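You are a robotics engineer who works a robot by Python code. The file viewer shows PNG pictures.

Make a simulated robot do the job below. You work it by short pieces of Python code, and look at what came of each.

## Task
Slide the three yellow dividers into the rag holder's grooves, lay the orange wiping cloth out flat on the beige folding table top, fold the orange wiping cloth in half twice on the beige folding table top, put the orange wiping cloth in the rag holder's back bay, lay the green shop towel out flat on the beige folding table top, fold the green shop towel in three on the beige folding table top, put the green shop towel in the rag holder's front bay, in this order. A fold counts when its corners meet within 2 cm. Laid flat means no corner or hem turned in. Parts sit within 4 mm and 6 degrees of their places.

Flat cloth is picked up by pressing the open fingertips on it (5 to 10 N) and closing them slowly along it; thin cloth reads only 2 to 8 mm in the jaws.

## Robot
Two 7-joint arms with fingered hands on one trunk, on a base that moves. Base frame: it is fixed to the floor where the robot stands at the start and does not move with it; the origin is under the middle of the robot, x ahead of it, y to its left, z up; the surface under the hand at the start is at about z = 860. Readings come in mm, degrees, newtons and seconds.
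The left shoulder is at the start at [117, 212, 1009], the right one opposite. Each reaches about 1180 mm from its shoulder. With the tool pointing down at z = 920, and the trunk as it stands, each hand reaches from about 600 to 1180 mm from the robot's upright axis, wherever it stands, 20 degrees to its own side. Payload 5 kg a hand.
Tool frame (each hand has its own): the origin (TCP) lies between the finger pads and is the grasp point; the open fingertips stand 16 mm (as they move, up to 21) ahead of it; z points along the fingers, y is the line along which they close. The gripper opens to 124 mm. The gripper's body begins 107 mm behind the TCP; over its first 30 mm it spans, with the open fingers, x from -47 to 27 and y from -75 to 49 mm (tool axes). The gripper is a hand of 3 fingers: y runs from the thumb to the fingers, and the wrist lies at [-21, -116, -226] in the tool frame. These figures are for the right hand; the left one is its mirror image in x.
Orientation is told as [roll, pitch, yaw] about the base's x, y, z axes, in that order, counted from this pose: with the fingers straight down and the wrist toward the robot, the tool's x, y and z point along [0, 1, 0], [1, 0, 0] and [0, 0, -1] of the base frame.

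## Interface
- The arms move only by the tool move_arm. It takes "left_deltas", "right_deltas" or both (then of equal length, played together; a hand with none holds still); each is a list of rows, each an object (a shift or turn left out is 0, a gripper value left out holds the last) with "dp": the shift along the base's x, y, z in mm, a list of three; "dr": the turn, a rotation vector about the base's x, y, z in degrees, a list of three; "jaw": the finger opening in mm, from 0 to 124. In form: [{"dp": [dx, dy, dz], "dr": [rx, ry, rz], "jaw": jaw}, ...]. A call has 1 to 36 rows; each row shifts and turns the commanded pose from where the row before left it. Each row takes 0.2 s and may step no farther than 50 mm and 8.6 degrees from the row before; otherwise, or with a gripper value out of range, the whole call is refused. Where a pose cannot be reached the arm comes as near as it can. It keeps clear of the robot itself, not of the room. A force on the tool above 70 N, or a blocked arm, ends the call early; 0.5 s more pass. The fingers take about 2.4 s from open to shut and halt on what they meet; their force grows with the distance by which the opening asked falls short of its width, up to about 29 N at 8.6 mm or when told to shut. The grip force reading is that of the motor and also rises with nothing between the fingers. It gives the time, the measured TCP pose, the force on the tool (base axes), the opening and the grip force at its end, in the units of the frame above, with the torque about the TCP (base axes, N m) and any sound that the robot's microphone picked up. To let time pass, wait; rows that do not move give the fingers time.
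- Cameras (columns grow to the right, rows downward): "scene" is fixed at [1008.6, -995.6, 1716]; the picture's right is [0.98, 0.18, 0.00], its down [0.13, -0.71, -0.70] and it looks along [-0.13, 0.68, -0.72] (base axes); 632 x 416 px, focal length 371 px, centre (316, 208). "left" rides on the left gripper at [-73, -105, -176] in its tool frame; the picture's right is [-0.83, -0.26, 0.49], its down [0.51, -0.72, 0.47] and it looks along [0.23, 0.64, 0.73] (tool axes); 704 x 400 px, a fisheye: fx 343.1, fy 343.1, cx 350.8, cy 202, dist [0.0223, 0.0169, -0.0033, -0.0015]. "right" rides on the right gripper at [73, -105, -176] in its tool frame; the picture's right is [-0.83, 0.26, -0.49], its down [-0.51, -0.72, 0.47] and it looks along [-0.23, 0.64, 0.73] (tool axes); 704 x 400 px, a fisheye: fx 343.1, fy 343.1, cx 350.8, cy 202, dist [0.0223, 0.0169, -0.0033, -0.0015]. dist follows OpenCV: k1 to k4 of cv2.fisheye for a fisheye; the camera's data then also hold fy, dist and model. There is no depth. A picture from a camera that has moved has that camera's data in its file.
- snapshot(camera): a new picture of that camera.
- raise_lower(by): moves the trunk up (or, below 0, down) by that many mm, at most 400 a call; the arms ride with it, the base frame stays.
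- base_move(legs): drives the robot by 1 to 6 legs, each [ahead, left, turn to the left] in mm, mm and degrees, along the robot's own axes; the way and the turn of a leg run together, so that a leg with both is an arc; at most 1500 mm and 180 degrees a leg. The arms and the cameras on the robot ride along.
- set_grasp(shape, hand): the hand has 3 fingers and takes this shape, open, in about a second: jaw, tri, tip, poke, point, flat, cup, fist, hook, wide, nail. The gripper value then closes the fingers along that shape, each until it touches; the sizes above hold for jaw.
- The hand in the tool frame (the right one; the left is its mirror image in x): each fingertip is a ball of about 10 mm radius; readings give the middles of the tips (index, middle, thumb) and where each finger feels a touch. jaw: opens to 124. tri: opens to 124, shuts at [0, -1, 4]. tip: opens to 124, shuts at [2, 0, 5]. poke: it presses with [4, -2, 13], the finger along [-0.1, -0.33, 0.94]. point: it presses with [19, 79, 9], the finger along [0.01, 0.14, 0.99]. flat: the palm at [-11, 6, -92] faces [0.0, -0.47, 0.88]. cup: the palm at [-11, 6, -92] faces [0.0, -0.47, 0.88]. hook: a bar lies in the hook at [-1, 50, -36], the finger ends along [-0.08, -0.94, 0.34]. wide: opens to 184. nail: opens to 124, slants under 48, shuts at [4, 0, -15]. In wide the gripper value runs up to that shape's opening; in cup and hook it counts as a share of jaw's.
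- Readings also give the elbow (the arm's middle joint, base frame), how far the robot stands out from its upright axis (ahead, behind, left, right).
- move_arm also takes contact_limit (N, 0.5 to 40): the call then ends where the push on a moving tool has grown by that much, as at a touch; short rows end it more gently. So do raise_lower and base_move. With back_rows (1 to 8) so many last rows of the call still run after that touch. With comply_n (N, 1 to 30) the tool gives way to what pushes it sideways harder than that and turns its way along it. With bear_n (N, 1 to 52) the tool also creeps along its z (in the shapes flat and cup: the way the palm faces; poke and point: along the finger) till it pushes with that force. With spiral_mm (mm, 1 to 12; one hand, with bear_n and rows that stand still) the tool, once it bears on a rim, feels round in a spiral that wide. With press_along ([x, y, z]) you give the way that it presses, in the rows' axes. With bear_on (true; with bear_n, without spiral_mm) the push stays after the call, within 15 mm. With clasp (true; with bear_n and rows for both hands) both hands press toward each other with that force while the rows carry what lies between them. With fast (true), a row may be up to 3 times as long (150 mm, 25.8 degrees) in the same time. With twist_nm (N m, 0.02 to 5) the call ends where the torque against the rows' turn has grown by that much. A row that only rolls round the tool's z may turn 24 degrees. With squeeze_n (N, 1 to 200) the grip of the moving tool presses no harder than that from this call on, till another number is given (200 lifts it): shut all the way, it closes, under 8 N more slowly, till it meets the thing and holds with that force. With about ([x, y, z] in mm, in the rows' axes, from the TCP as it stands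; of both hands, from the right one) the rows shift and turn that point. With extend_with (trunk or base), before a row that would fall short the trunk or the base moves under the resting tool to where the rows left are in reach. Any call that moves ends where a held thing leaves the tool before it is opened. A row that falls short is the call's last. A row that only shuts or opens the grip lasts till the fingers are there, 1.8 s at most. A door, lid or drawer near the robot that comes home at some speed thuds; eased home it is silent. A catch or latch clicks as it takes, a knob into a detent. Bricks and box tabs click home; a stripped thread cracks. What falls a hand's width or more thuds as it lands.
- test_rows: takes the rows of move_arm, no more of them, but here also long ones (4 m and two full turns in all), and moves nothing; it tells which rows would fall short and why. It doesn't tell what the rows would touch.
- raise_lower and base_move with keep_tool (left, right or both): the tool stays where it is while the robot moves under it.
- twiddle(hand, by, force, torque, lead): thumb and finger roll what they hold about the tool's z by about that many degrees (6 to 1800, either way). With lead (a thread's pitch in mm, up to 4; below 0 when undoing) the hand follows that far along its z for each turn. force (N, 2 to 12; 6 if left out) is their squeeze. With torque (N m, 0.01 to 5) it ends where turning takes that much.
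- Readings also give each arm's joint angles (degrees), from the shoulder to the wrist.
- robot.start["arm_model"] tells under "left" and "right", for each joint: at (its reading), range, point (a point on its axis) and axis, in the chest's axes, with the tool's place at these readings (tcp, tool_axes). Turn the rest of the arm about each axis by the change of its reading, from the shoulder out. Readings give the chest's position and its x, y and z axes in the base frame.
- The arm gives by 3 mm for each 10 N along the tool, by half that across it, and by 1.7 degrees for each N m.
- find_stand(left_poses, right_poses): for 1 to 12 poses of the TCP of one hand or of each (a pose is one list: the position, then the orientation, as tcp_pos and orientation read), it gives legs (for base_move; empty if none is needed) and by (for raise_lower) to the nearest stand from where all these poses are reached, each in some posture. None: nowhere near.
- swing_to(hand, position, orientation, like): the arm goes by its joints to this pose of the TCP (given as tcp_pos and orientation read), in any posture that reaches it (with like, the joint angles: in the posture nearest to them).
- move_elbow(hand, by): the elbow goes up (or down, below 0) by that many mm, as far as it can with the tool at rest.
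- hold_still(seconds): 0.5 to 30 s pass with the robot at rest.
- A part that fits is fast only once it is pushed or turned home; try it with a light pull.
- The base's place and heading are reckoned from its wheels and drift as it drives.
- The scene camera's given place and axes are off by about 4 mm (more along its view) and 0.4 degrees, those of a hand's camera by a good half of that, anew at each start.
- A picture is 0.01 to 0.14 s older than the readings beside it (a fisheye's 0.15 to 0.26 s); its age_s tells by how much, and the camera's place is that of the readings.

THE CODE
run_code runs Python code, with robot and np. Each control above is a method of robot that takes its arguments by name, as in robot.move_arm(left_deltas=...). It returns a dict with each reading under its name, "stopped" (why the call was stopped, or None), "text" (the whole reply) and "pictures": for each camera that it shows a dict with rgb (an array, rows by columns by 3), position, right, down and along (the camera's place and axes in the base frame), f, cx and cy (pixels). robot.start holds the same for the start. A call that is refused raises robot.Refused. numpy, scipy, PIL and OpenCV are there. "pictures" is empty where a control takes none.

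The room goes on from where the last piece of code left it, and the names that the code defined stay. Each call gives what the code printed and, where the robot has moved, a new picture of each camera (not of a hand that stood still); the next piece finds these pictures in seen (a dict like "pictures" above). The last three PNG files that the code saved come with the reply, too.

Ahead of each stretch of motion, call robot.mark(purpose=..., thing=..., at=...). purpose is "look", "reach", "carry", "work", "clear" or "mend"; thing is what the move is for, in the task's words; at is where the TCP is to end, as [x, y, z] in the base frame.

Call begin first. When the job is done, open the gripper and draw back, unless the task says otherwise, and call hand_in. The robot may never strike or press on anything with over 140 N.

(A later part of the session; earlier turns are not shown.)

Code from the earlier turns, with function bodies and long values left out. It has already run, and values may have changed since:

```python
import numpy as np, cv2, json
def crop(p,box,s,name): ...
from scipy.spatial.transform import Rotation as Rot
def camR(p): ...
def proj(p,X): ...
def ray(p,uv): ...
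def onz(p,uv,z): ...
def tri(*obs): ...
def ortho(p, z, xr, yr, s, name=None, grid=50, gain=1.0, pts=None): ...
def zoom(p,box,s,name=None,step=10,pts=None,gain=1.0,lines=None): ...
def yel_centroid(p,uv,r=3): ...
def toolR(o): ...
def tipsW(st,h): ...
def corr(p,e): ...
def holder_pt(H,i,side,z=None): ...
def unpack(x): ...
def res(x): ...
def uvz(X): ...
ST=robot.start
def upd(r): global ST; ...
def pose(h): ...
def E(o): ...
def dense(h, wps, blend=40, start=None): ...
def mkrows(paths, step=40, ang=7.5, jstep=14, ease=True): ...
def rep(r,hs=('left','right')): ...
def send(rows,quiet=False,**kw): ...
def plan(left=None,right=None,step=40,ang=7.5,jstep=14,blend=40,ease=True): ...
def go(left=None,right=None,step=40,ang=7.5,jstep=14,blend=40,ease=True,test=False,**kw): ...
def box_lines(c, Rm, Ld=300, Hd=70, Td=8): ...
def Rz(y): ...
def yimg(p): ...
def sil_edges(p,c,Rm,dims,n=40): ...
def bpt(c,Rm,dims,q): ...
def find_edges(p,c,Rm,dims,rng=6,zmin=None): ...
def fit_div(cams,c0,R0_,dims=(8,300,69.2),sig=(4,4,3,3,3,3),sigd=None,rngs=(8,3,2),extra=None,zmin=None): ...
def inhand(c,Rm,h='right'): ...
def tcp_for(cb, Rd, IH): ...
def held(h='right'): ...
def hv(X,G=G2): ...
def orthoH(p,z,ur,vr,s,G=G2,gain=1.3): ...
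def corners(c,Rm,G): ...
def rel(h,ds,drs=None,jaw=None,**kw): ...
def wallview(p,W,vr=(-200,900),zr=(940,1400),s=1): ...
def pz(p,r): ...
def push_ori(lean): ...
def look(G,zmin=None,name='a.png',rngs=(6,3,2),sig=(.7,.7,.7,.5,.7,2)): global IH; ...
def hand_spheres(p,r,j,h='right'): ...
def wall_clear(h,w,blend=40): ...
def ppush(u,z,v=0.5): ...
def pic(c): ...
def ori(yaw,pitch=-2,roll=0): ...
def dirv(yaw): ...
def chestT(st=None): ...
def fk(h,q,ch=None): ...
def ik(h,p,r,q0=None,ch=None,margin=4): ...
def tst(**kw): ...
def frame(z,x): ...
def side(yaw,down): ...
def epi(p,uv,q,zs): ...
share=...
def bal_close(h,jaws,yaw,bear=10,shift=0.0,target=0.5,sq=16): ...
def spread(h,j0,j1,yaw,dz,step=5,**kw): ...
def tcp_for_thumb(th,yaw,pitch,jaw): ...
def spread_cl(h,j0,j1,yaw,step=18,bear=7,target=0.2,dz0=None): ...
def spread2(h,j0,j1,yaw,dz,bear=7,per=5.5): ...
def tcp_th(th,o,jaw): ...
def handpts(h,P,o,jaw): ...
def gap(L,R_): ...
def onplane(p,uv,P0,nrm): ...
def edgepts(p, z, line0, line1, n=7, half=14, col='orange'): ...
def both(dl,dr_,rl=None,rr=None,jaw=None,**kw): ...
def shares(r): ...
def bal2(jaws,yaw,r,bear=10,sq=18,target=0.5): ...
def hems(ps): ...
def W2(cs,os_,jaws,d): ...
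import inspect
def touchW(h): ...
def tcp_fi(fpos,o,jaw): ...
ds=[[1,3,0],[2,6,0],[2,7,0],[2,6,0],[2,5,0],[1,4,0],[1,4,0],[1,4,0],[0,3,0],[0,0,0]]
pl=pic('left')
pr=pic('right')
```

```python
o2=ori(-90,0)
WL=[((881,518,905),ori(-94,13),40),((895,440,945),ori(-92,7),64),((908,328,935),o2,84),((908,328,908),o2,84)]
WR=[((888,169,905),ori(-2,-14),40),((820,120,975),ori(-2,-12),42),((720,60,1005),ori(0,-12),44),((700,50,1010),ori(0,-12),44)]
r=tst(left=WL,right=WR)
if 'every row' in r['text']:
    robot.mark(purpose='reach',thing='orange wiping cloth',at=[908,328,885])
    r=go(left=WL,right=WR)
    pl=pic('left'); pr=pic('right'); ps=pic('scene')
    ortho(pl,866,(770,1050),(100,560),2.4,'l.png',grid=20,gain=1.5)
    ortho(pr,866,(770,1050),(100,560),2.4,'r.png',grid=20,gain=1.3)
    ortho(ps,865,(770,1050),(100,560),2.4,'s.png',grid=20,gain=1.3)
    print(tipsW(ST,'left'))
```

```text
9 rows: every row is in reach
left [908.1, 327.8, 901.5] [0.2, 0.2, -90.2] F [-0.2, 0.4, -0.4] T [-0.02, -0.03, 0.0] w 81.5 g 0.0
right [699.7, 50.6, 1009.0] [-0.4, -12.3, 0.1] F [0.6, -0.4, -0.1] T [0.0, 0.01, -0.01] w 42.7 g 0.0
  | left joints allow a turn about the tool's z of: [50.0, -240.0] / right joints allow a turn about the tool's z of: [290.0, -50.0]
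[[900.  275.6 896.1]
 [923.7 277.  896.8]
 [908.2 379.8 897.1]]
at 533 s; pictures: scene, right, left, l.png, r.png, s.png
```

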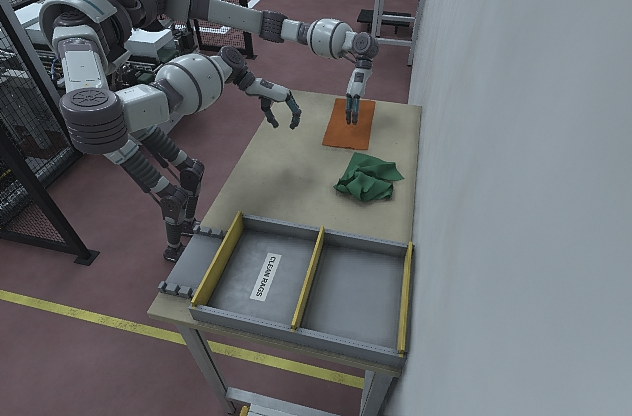

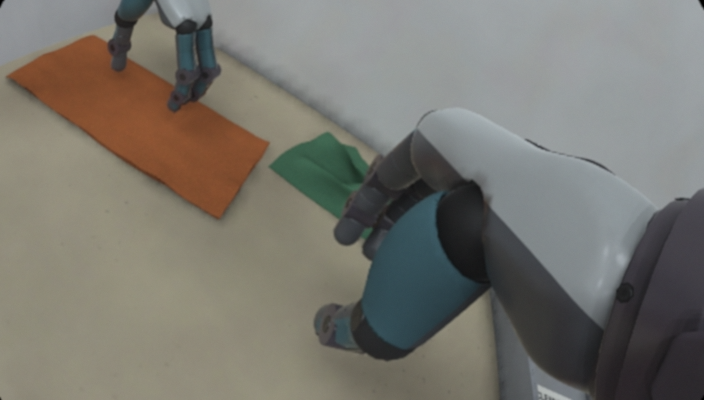

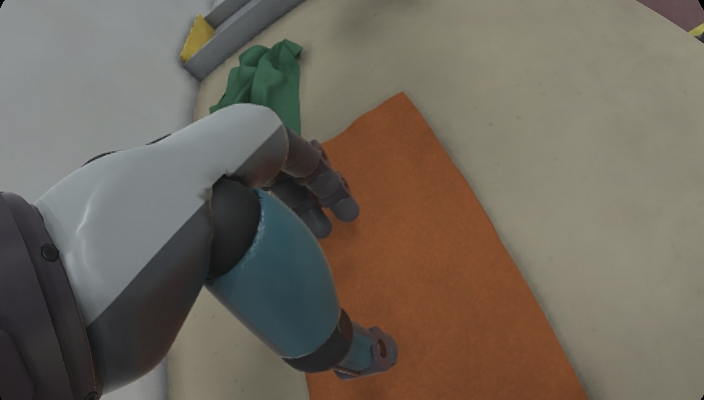

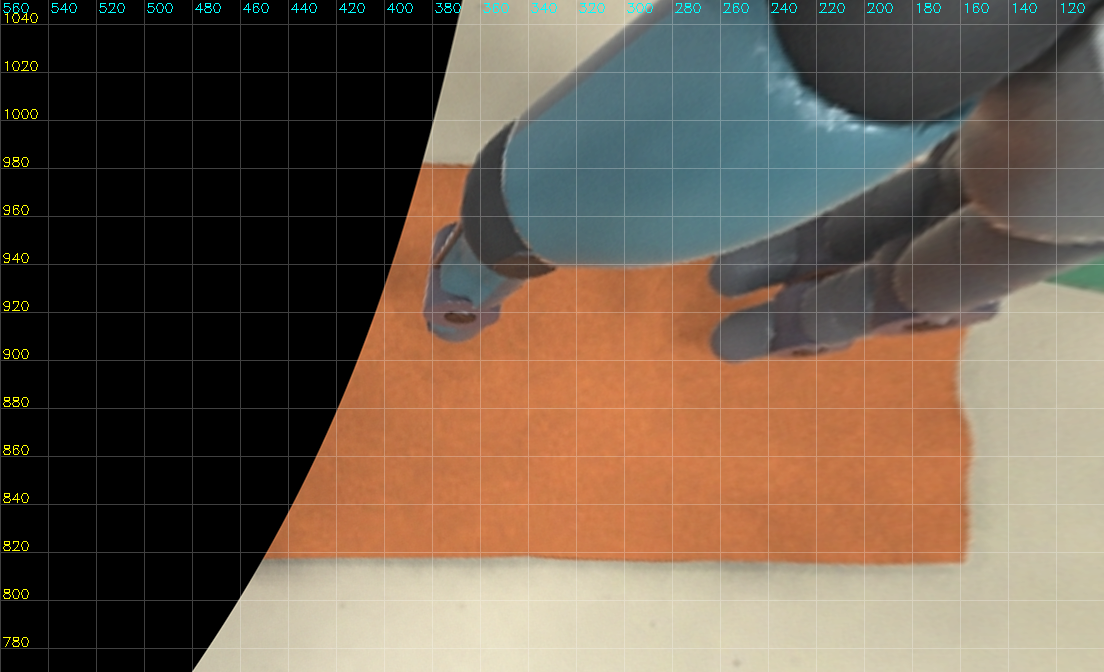

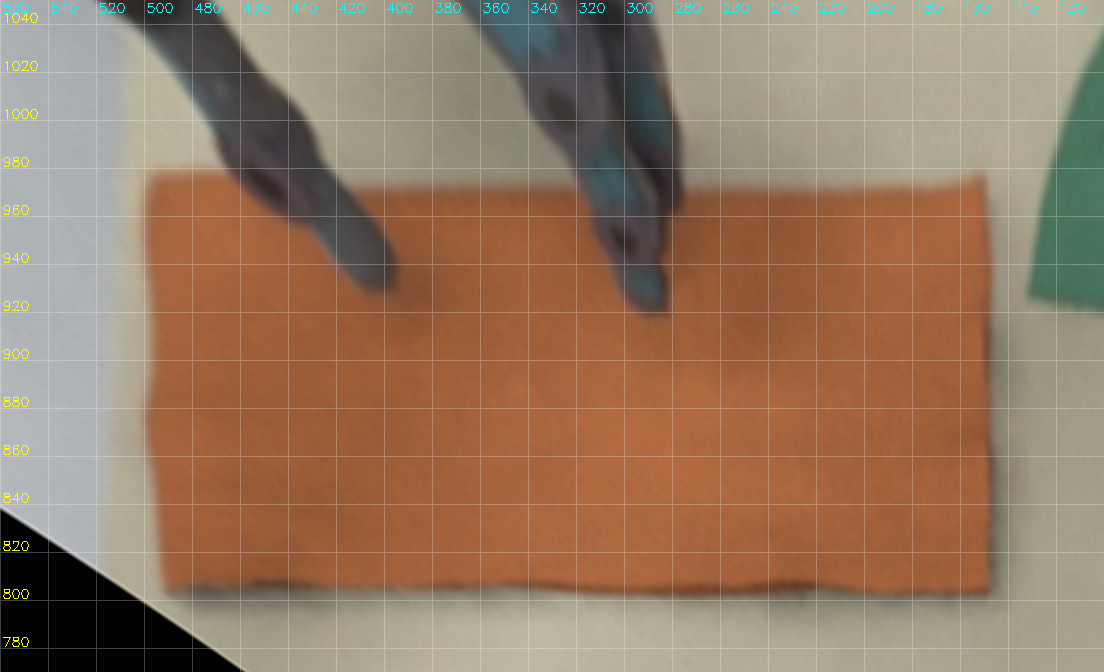

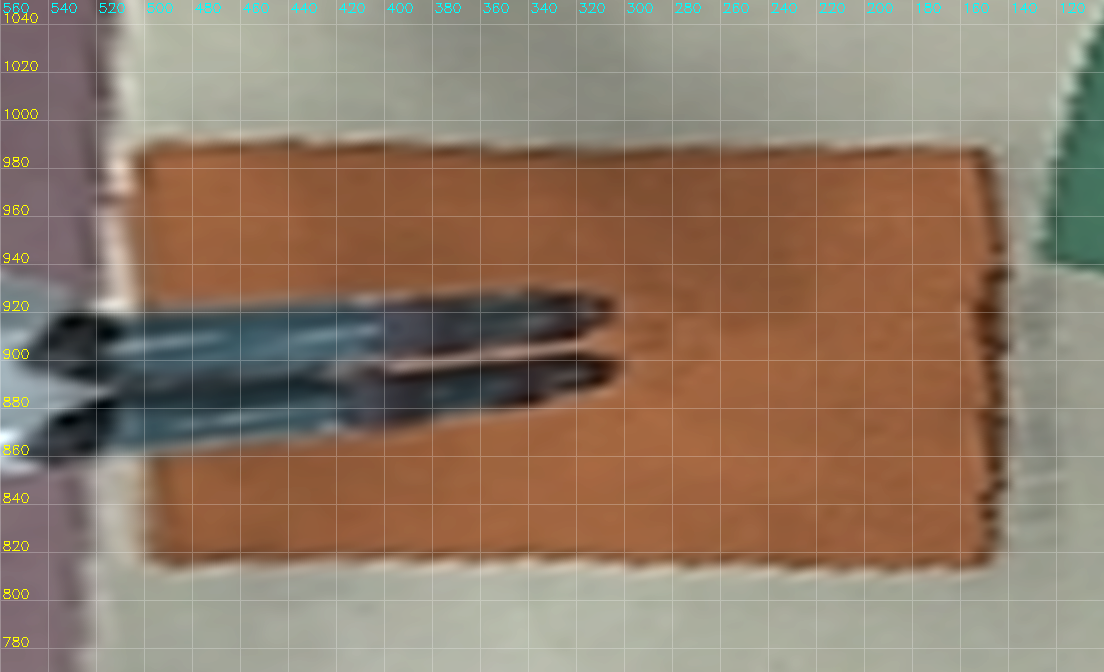

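```python
r=robot.hold_still(seconds=0.5); upd(r)
pl=pic('left'); pr=pic('right'); ps=pic('scene')
T=tipsW(ST,'left'); print(T)
zoom(pr,(0,10,290,230),4,'r.png',gain=1.5,pts=[proj(pr,t) for t in T])
for nm,p in (('L',pl),('R',pr),('S',ps)):
    for lab,a,b,z in (('left end',(965,500),(825,497),867),('right end',(822,150),(900,150),865),('hem',(815,440),(813,170),865)):
        try:
            E=np.array(edgepts(p,z,a,b,n=5,half=16)); print(nm,lab,E[:,:2].T.round(0).tolist())
        except Exception as e: print(nm,lab,'-')
```

```text
[[898.9 274.4 897.1]
 [922.6 275.8 897.8]
 [907.1 378.6 898.1]]
L left end -
L right end [[822.0, 842.0, 861.0, 880.0, 900.0], [148.0, 149.0, 147.0, 151.0, 153.0]]
L hem [[816.0, 817.0, 815.0, 815.0, 814.0], [440.0, 372.0, 305.0, 237.0, 170.0]]
R left end [[965.0, 930.0, 895.0, 860.0, 825.0], [504.0, 500.0, 500.0, 499.0, 496.0]]
R right end [[822.0, 842.0, 861.0, 880.0, 900.0], [148.0, 148.0, 148.0, 148.0, 148.0]]
R hem [[813.0, 812.0, 810.0, 811.0, 810.0], [440.0, 373.0, 305.0, 238.0, 170.0]]
S left end [[965.0, 930.0, 860.0, 825.0], [501.0, 498.0, 494.0, 494.0]]
S right end [[822.0, 842.0, 861.0, 880.0, 900.0], [146.0, 144.0, 142.0, 142.0, 143.0]]
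S hem [[816.0, 817.0, 816.0, 814.0, 814.0], [440.0, 372.0, 305.0, 237.0, 170.0]]
at 533 s; pictures: scene, r.png
```

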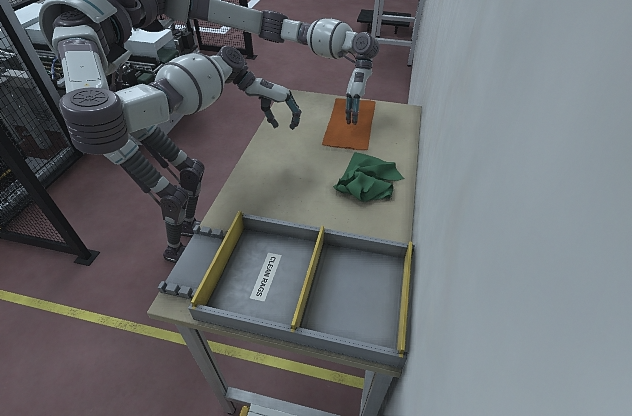

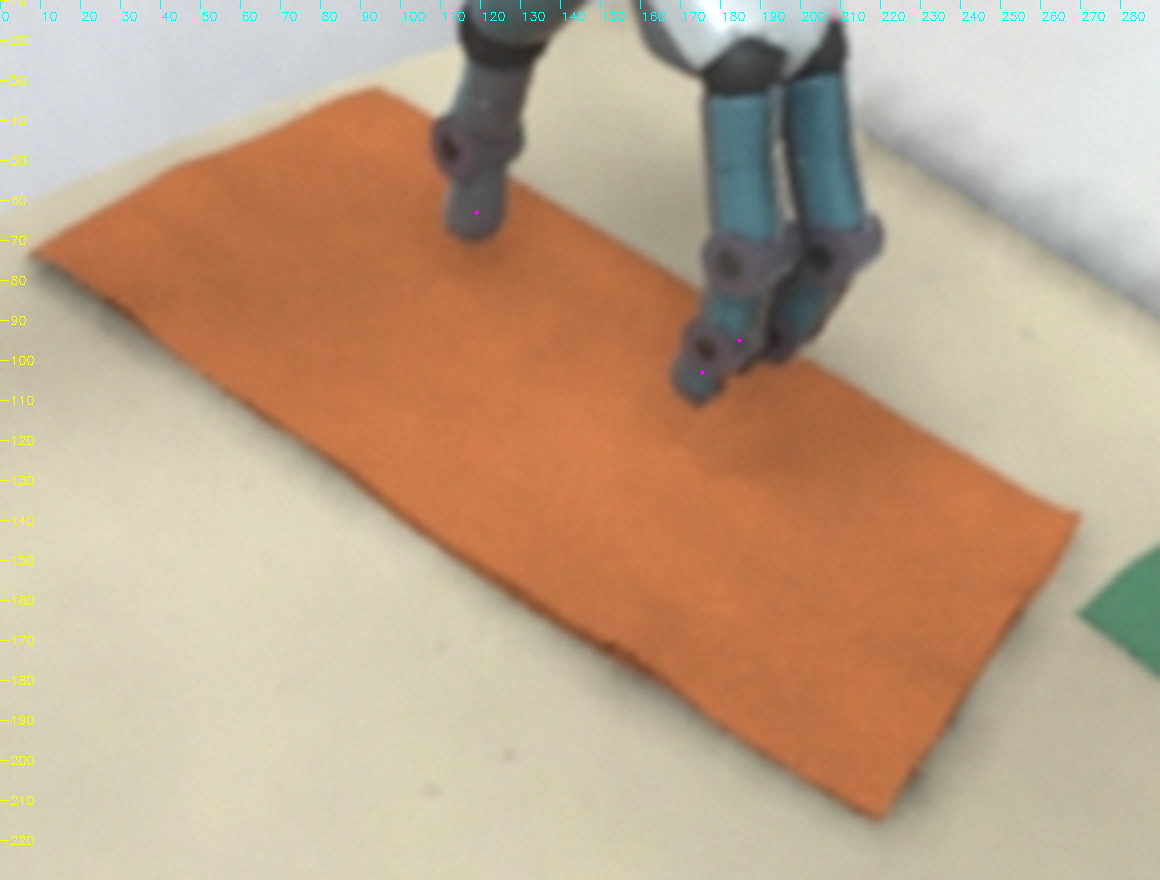

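```python
robot.mark(purpose='work',thing='orange wiping cloth',at=[908,324,878])
r=rel('left',[[1,-2,-11],[0,-1,-8]],quiet=True)
for i in range(3):
    r=rel('left',[[0,0,0],[0,0,0]],bear_n=7,quiet=True); print(r['left_force'],r['left_tcp_pos'],share(r,'left'))
    if r['left_force'][2]>4.5: break
r=bal_close('left',[84,68,52,36],-90,bear=7,sq=16)
print(tipsW(ST,'left'))
pl=pic('left'); pr=pic('right'); ps=pic('scene')
zoom(pr,(0,10,290,230),4,'r.png',gain=1.5)
zoom(pl,(250,120,560,400),3,'l.png',gain=1.5)
ortho(ps,865,(770,1050),(100,560),2.4,'s.png',grid=20,gain=1.3)
```

```text
[0.2, -0.2, -0.6] [910.0, 324.4, 878.1] (np.float64(0.5823283108950197), np.float64(103.57766559046318), np.float64(-0.12))
[-1.3, 1.6, 7.1] [909.7, 325.5, 876.4] (np.float64(0.9147106079253248), np.float64(104.55955007462228), np.float64(3.11))
68 w 61.5 g 6.7 share 0.93 spread 80 F 6.7 [0.4, -0.5, -90.2] [909.8, 323.2, 876.5] next dp -0.68
52 w 37.6 g 2.6 share 0.95 spread 52 F 6.5 [0.5, -0.8, -90.2] [909.8, 323.5, 876.4] next dp -1.08
36 w 27.8 g 1.8 share 0.27 spread 40 F 6.3 [0.2, -1.7, -90.1] [910.3, 324.9, 875.8] next dp 0.72
[[902.6 303.6 871.7]
 [924.7 300.8 872.2]
 [909.  342.2 873.4]]
at 542 s; pictures: scene, left, r.png, l.png, s.png
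```

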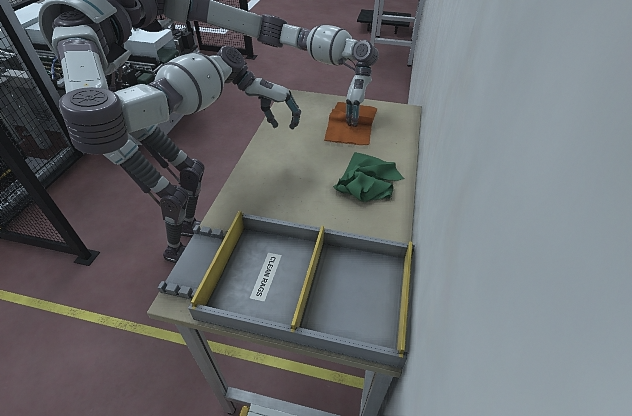

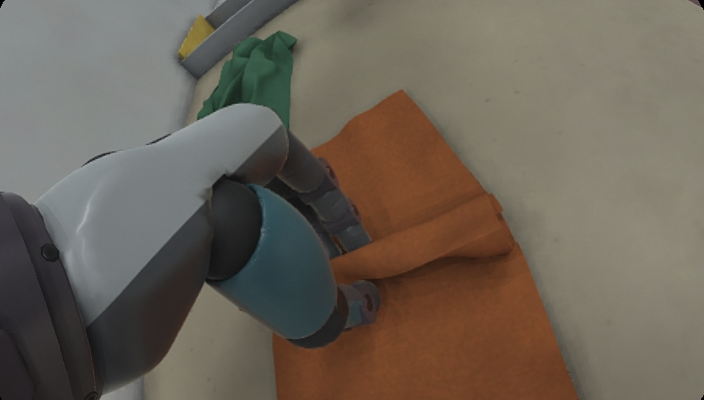

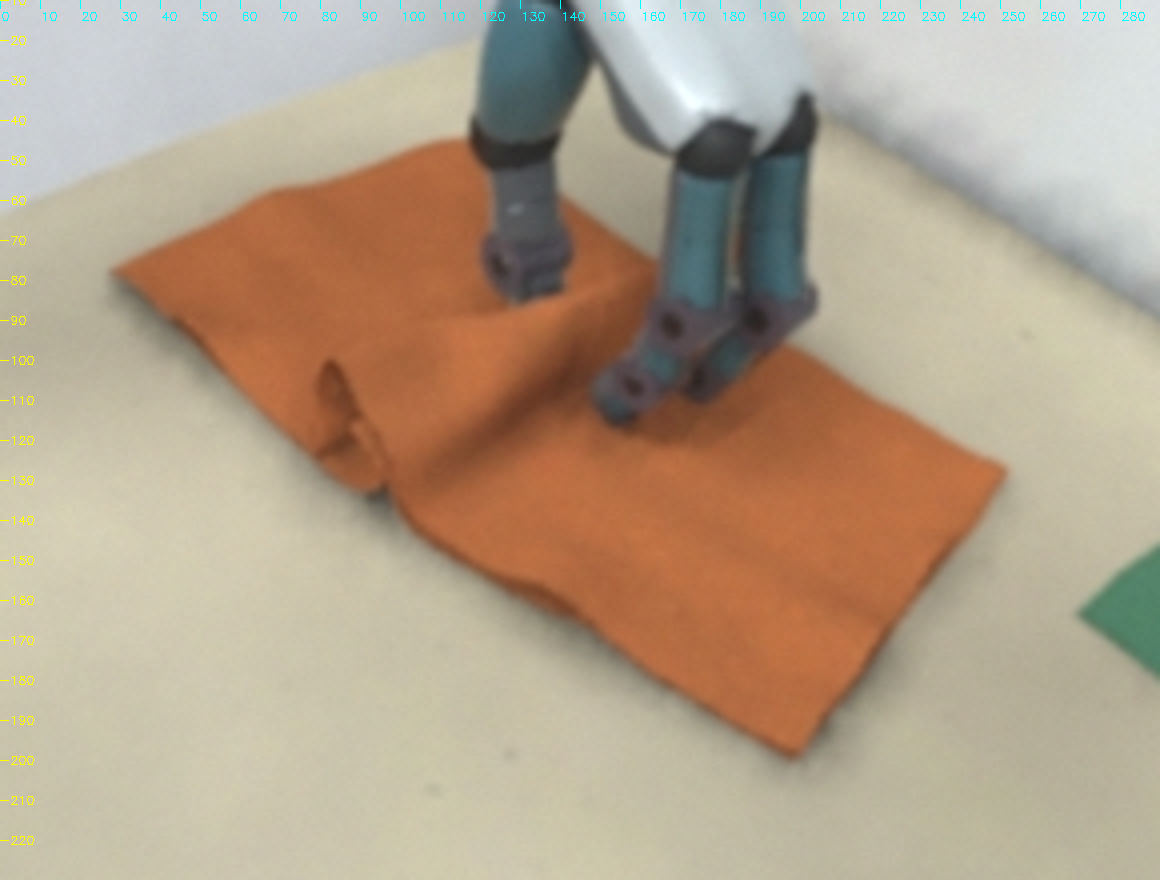

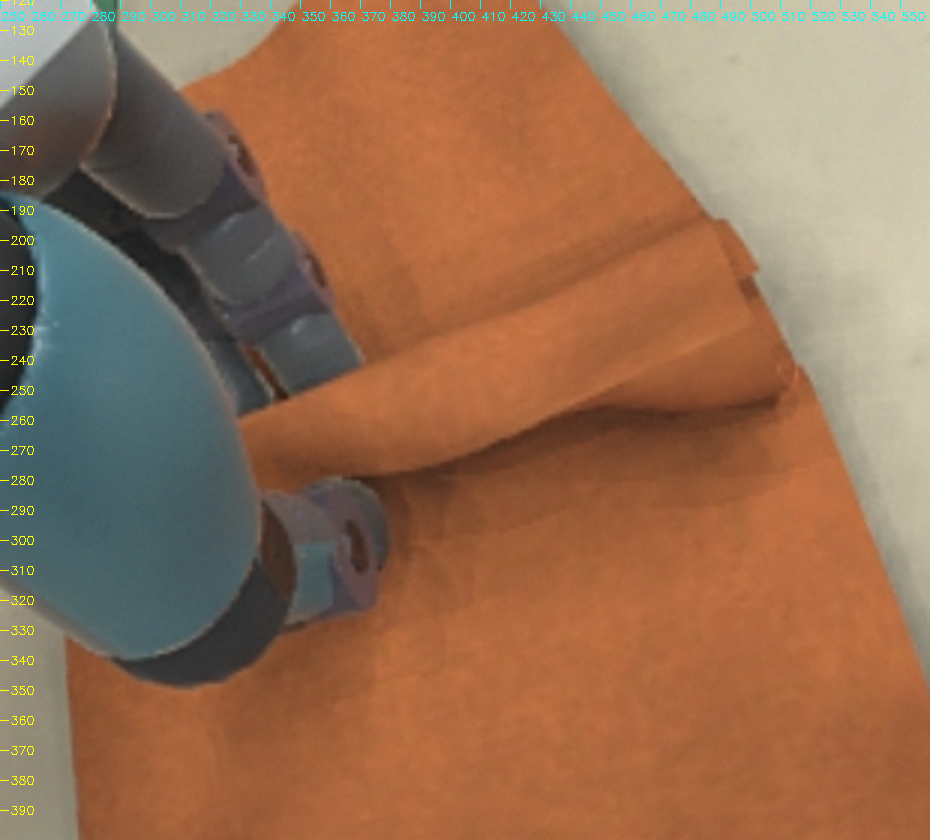

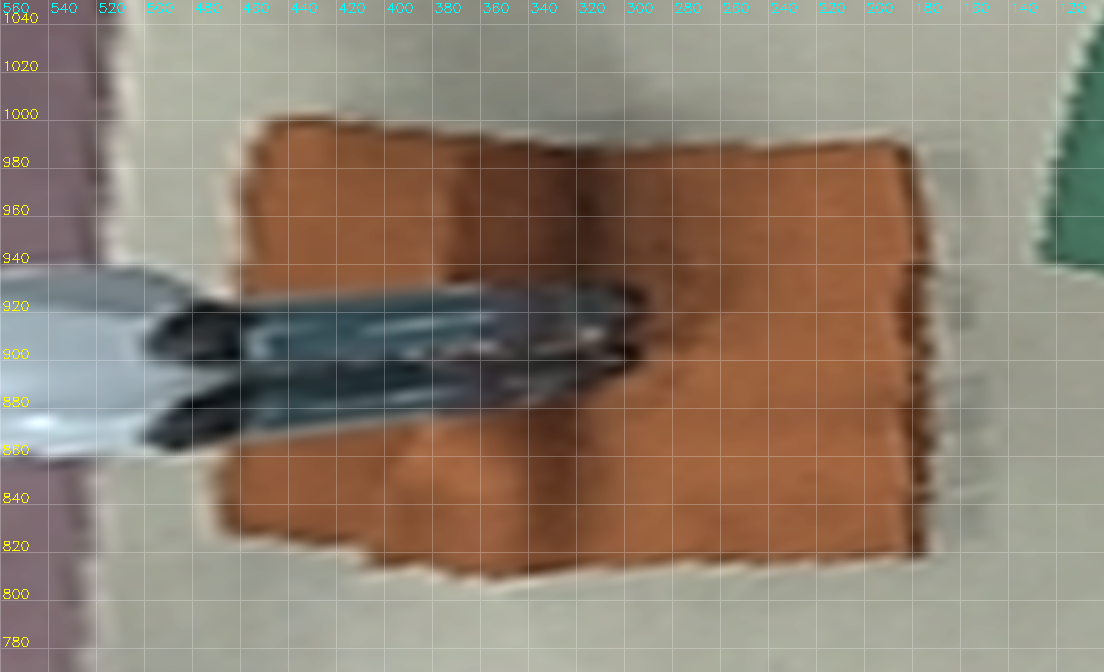

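```python
r=rel('left',[[0,0,0]]*9,jaw=[30,24,18,13,8,3,0,0,0],bear_n=5,squeeze_n=16)
print(tipsW(ST,'left'))
pl=pic('left'); zoom(pl,(250,120,560,400),3,'l.png',gain=1.5)
robot.mark(purpose='work',thing='orange wiping cloth',at=[908,324,1050])
r=rel('left',[[0,0,6],[0,0,12],[0,0,18],[0,0,20],[0,0,16],[0,0,8]])
pl=pic('left'); pr=pic('right'); ps=pic('scene')
zoom(pr,(0,0,290,230),4,'r.png',gain=1.5)
zoom(ps,(312,70,385,155),11,'s.png',gain=1.3)
```

```text
left [909.8, 324.9, 876.3] [0.4, -2.0, -90.3] F [-0.1, -0.9, 4.1] T [-0.07, 0.06, 0.0] w 14.4 g 16.4
  | left joints allow a turn about the tool's z of: [50.0, -240.0]
[[901.4 311.1 872.8]
 [926.6 309.2 874.1]
 [908.1 333.4 875.4]]
left [911.1, 325.4, 953.7] [0.4, -2.0, -90.3] F [0.1, 0.5, 0.7] T [0.0, -0.03, 0.01] w 9.3 g 15.9
  | left joints allow a turn about the tool's z of: [60.0, -240.0]
at 547 s; pictures: scene, left, l.png, r.png, s.png
```

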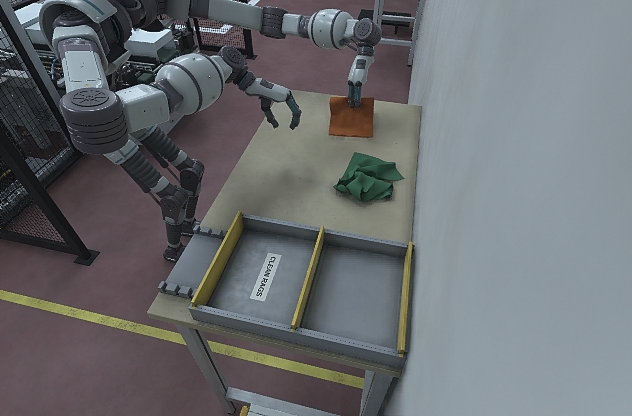

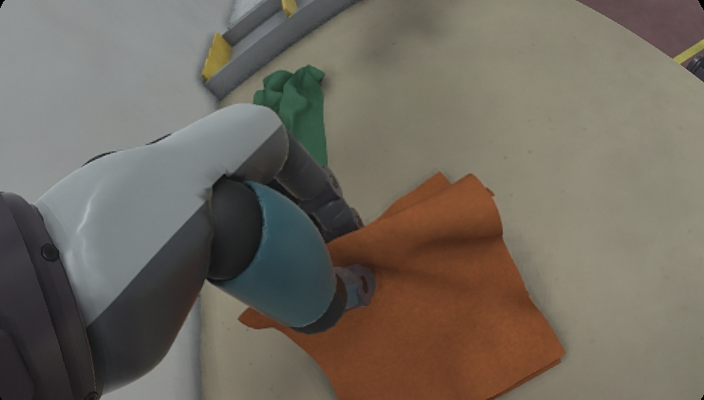

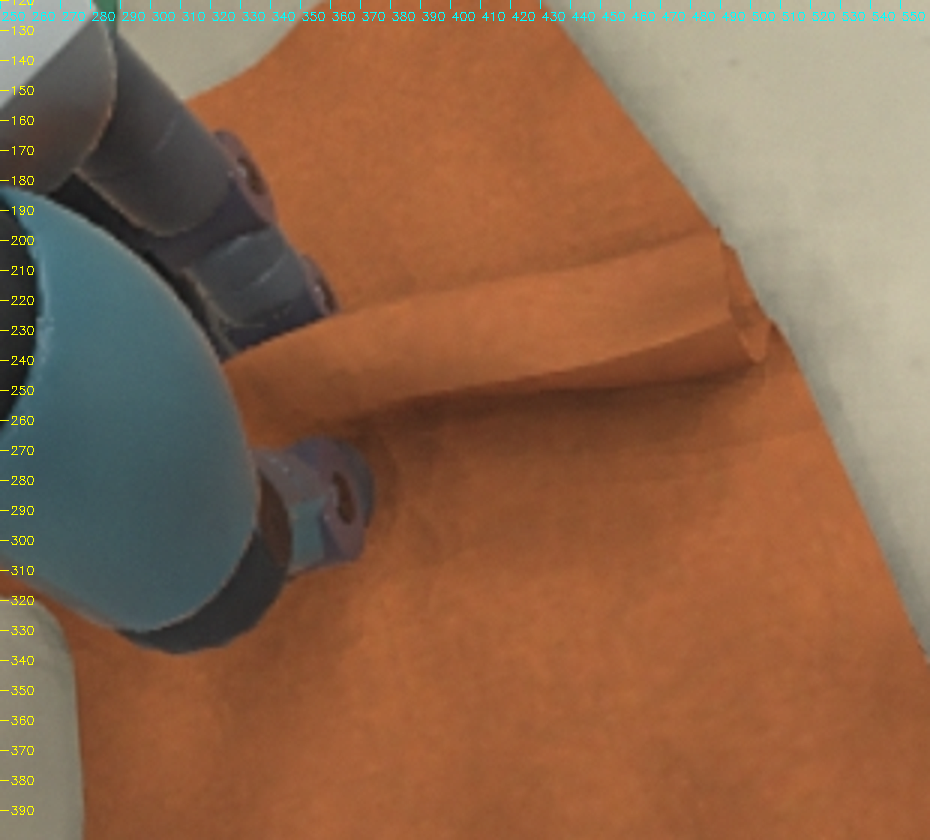

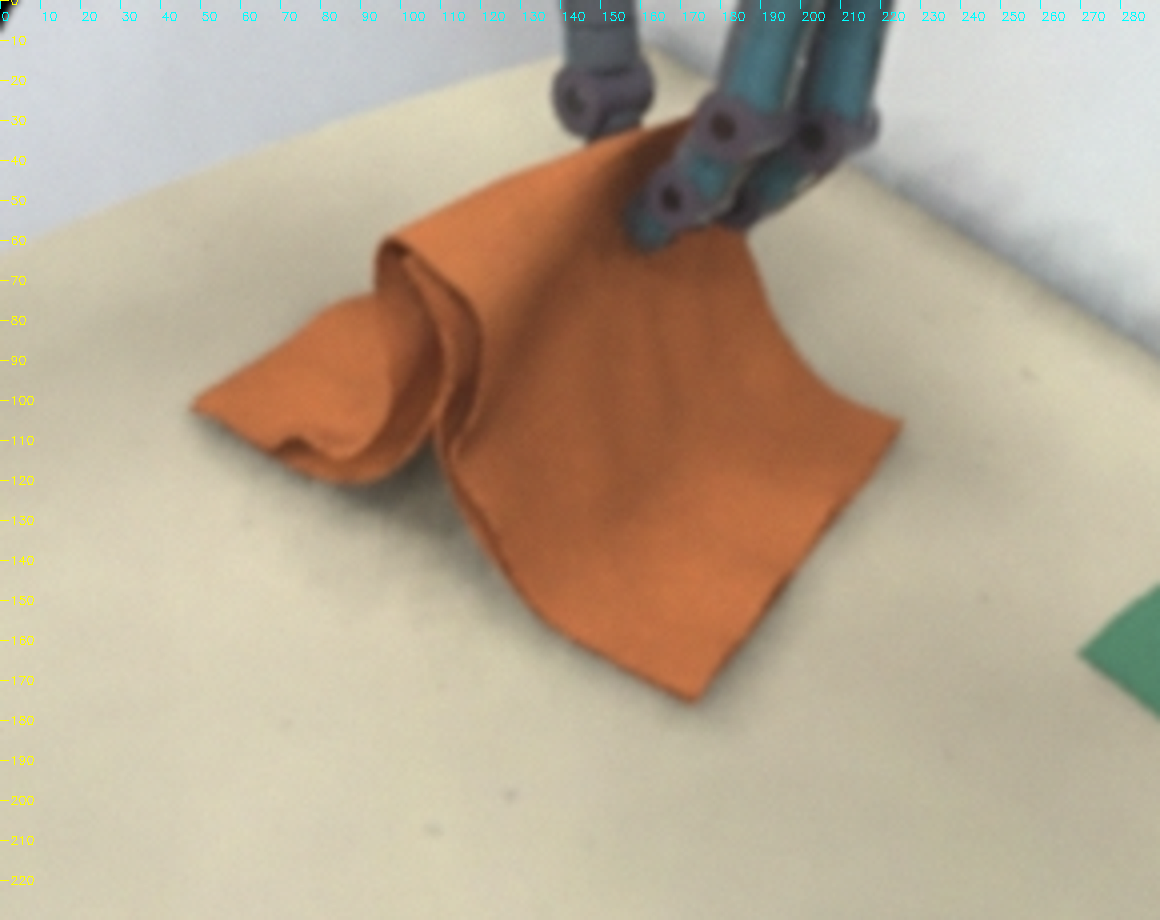

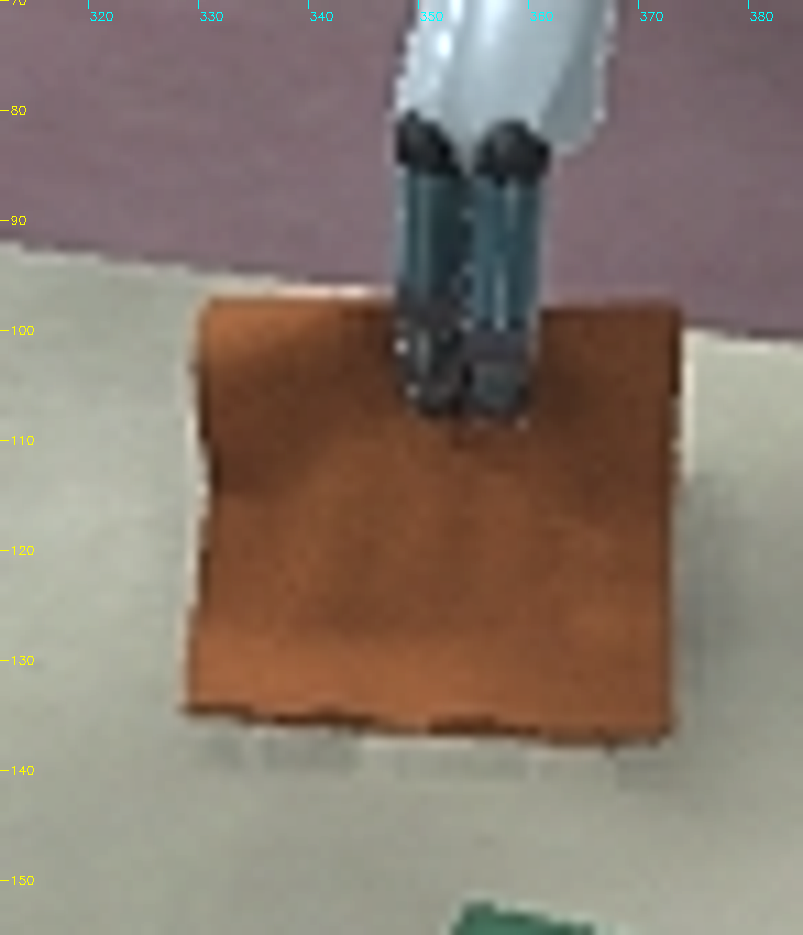

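```python
robot.mark(purpose='work',thing='orange wiping cloth',at=[905,410,1022])
r=rel('left',[[0,0,12],[0,1,22],[-1,4,20],[-1,12,10],[-2,22,4],[-1,22,0],[-1,15,0],[0,7,0],[0,2,0],[0,0,0]])
pl=pic('left'); pr=pic('right'); ps=pic('scene')
zoom(pr,(0,0,240,180),5,'r.png',gain=1.5)
zoom(ps,(320,60,390,135),12,'s.png',gain=1.3)
zoom(pl,(200,120,560,400),3,'l.png',gain=1.5)
```

```text
left [904.9, 409.8, 1022.9] [0.4, -1.5, -90.2] F [0.4, 0.5, -0.1] T [-0.01, 0.03, -0.01] w 8.5 g 16.2
  | left joints allow a turn about the tool's z of: [60.0, -240.0]
at 550 s; pictures: scene, left, r.png, s.png, l.png
```

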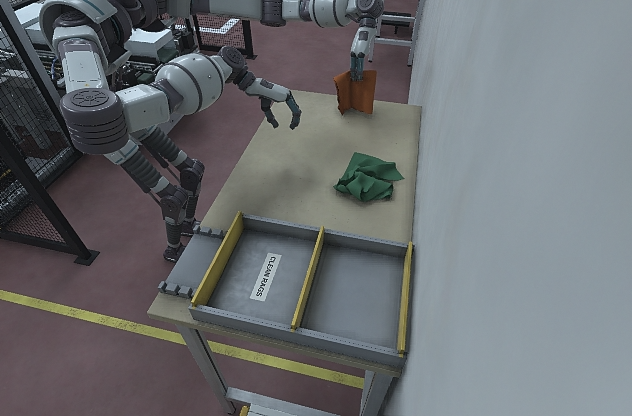

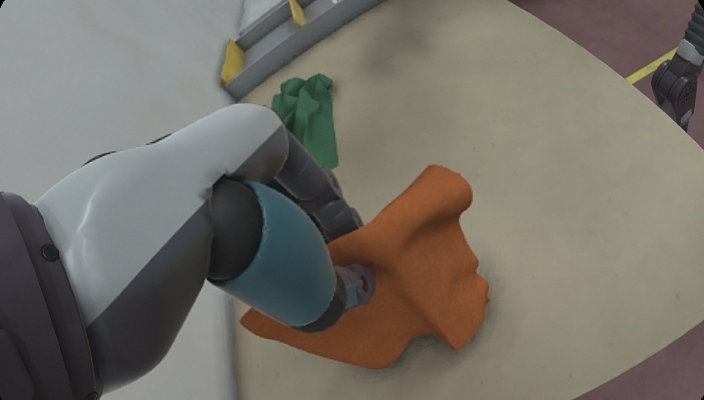

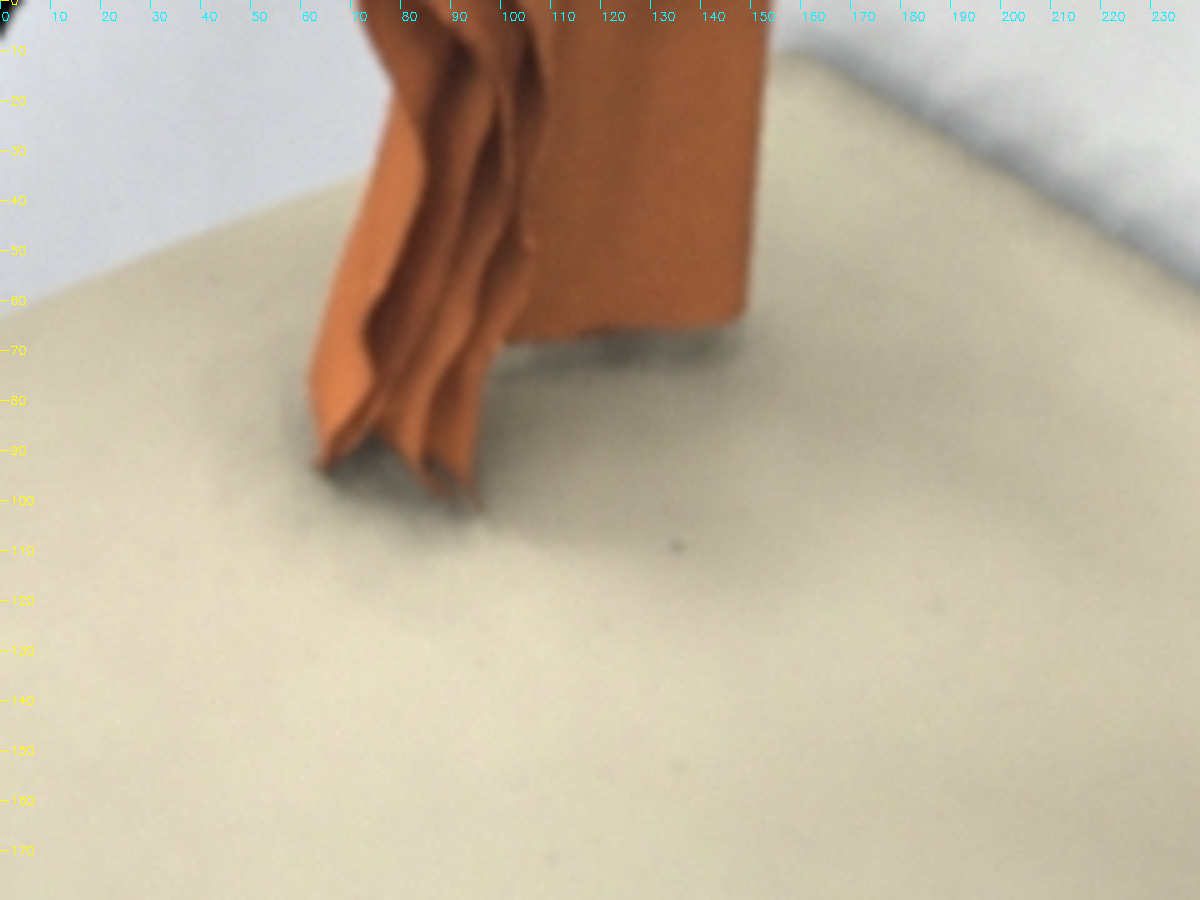

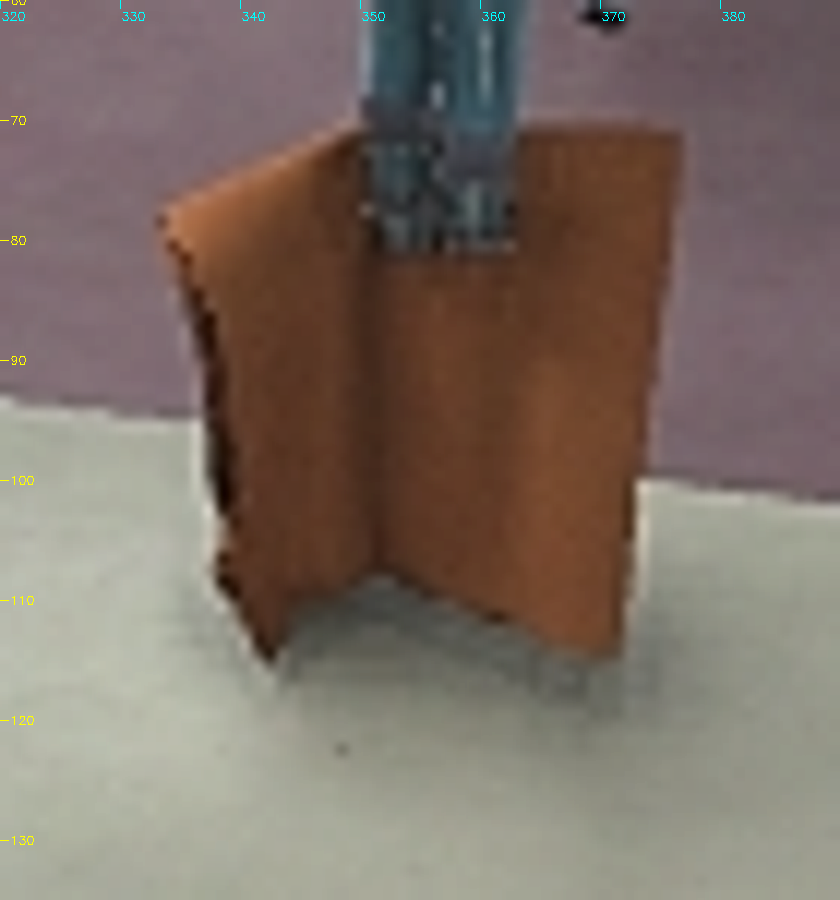

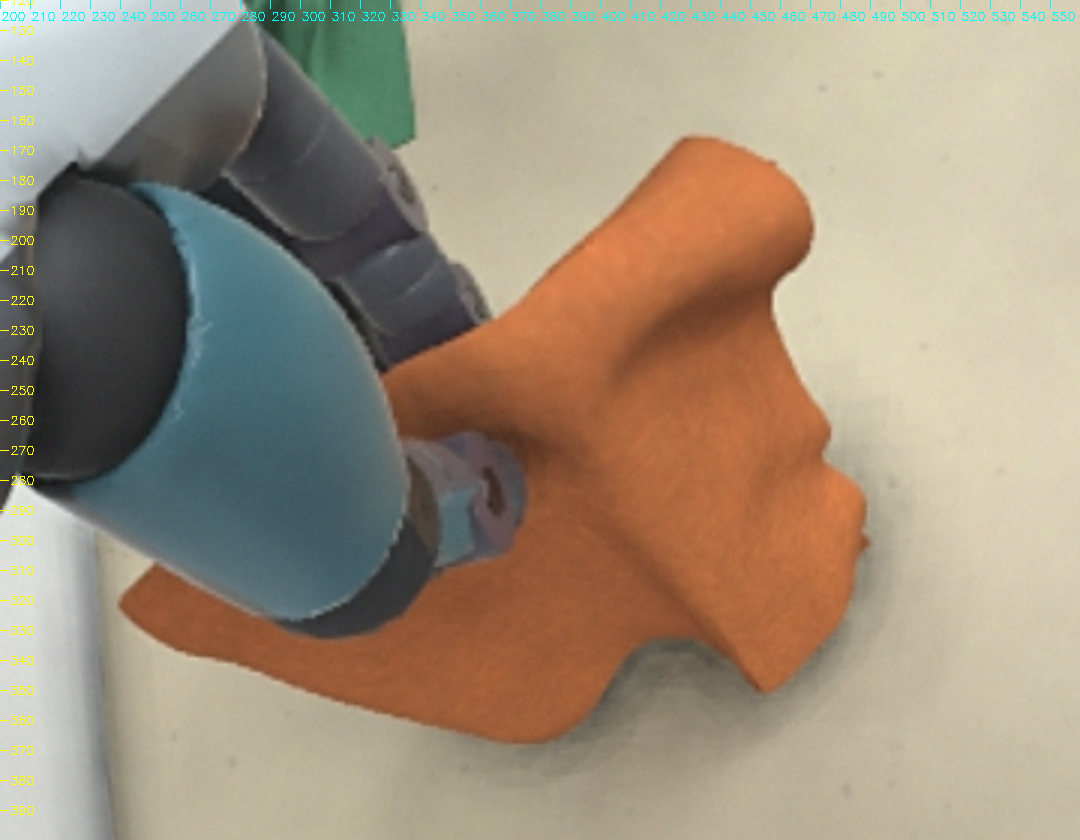

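```python
print(tri((pr,(96,102)),(ps,(342.5,115.5))),tri((pr,(64,95)),(pl,(455,351))),tri((pr,(148.5,63)),(ps,(371.5,115))))
W=[((905,375,1010),ori(-90,0),0),((905,335,982),ori(-90,7),0),((905,290,943),ori(-90,19),0),((905,255,912),ori(-90,30),0),((905,232,896),ori(-90,35),0)]
r=tst(left=W+[((905,170,930),ori(-90,35),0)],step=16)
if 'every row' in r['text']:
    robot.mark(purpose='work',thing='orange wiping cloth',at=[905,232,896])
    r=go(left=W,step=15)
    print(ST['left_elbow'],tipsW(ST,'left'))
    pl=pic('left'); pr=pic('right'); ps=pic('scene')
    zoom(pr,(40,20,330,250),4,'r.png',gain=1.5)
    ortho(pr,868,(770,1050),(100,560),2.4,'o.png',grid=20,gain=1.3)
    zoom(ps,(312,90,385,165),12,'s.png',gain=1.3)
```

```text
(array([862. , 371.6, 860.3]), [0.1, 0.0]) (array([890.4, 444.4, 822.2]), [8.8, 12.5]) (array([981.6, 377.7, 872.4]), [0.6, 0.2])
Traceback (most recent call last):
  File "code260", line 3, in <module>
    r=tst(left=W+[((905,170,930),ori(-90,35),0)],step=16)
  File "code58", line 22, in tst
    rows=plan(**kw); r=robot.test_rows(**{a:b[:36] for a,b in rows.items()}); print(len(next(iter(rows.values()))),'rows:',r['text'].split('\n')[0][:260]); return r
  File "code9", line 61, in plan
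    paths={h:dense(h,w,blend) for h,w in (('left',left),('right',right)) if w}
             ~~~~~^^^^^^^^^^^
  File "code9", line 14, in dense
    Ps.append(Ps[-1] if w[0] is None else np.array(w[0],float)); Rs.append(Rs[-1] if w[1] is None else E(w[1])); Js.append(Js[-1] if len(w)<3 or w[2] is None else w[2])
                                                                                                       ~^^^^^^
TypeError: 'numpy.ndarray' object is not callable
at 550 s; pictures: none, as the robot has not moved
```

```python
def E(o): return o if isinstance(o,Rot) else Rot.from_euler('xyz',o,degrees=True)
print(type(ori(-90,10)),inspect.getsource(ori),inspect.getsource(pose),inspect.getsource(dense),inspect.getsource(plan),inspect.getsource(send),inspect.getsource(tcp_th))
print((E(ST['left_orientation'])*pose('left')[1].inv()).magnitude())
W_=W
r=tst(left=W_+[((905,170,930),ori(-90,35),0)],step=16)
```

```text
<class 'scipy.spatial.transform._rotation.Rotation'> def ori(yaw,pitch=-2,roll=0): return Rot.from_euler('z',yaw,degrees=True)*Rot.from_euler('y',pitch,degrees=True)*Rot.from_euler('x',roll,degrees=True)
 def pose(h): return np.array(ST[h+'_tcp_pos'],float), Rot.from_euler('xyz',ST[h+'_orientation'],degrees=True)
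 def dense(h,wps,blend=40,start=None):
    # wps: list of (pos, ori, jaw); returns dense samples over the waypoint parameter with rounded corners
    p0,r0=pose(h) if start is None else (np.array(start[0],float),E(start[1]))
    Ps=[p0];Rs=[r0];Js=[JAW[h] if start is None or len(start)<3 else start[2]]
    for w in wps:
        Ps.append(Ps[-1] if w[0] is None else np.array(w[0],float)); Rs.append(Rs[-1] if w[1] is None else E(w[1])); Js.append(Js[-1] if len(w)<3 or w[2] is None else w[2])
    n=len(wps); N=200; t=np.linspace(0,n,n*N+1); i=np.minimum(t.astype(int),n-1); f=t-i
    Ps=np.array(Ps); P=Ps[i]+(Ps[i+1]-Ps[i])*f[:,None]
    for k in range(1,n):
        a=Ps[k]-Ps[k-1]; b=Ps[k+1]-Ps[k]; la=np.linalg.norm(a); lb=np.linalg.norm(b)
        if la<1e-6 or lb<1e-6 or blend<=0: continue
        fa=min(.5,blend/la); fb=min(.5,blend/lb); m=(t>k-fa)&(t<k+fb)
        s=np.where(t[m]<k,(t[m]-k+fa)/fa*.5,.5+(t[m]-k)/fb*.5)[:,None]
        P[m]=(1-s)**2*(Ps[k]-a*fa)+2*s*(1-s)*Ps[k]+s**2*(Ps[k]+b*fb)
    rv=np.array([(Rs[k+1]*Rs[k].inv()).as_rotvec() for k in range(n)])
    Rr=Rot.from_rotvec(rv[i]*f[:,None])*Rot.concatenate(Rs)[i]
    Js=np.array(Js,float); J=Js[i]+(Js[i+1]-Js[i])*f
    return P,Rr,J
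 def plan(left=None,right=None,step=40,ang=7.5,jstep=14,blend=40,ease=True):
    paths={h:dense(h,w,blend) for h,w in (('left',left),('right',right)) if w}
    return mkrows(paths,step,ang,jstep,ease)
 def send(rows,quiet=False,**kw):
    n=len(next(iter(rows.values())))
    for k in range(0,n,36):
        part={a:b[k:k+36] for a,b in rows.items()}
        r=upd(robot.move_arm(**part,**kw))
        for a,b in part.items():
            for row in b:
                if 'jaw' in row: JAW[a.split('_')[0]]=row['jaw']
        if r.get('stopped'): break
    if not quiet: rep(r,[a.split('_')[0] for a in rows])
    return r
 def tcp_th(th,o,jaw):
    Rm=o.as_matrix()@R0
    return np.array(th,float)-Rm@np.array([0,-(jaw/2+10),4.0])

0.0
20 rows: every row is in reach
at 551 s; pictures: scene
```

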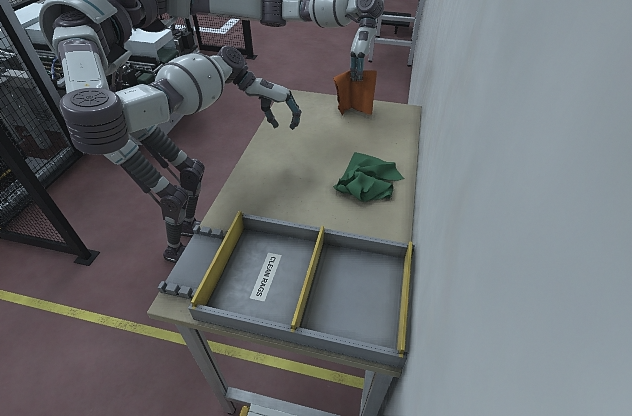

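```python
W_=[((905,380,1018),ori(-90,14),0),((905,345,1007),ori(-90,24),0),((905,325,997),ori(-90,27),0)]
robot.mark(purpose='work',thing='orange wiping cloth',at=[905,215,896])
r=go(left=W_,step=20)
pl=pic('left'); pr=pic('right'); ps=pic('scene')
zoom(pr,(20,0,280,180),4.5,'r.png',gain=1.5)
zoom(ps,(320,70,390,145),12,'s.png',gain=1.3)
zoom(pl,(200,120,560,400),3,'l.png',gain=1.5)
```

```text
left [904.2, 324.5, 995.0] [0.1, 26.9, -89.8] F [0.1, -0.6, -0.6] T [0.04, 0.0, 0.01] w 8.4 g 16.1
  | left joints allow a turn about the tool's z of: [50.0, -210.0]
at 553 s; pictures: scene, left, r.png, s.png, l.png
```

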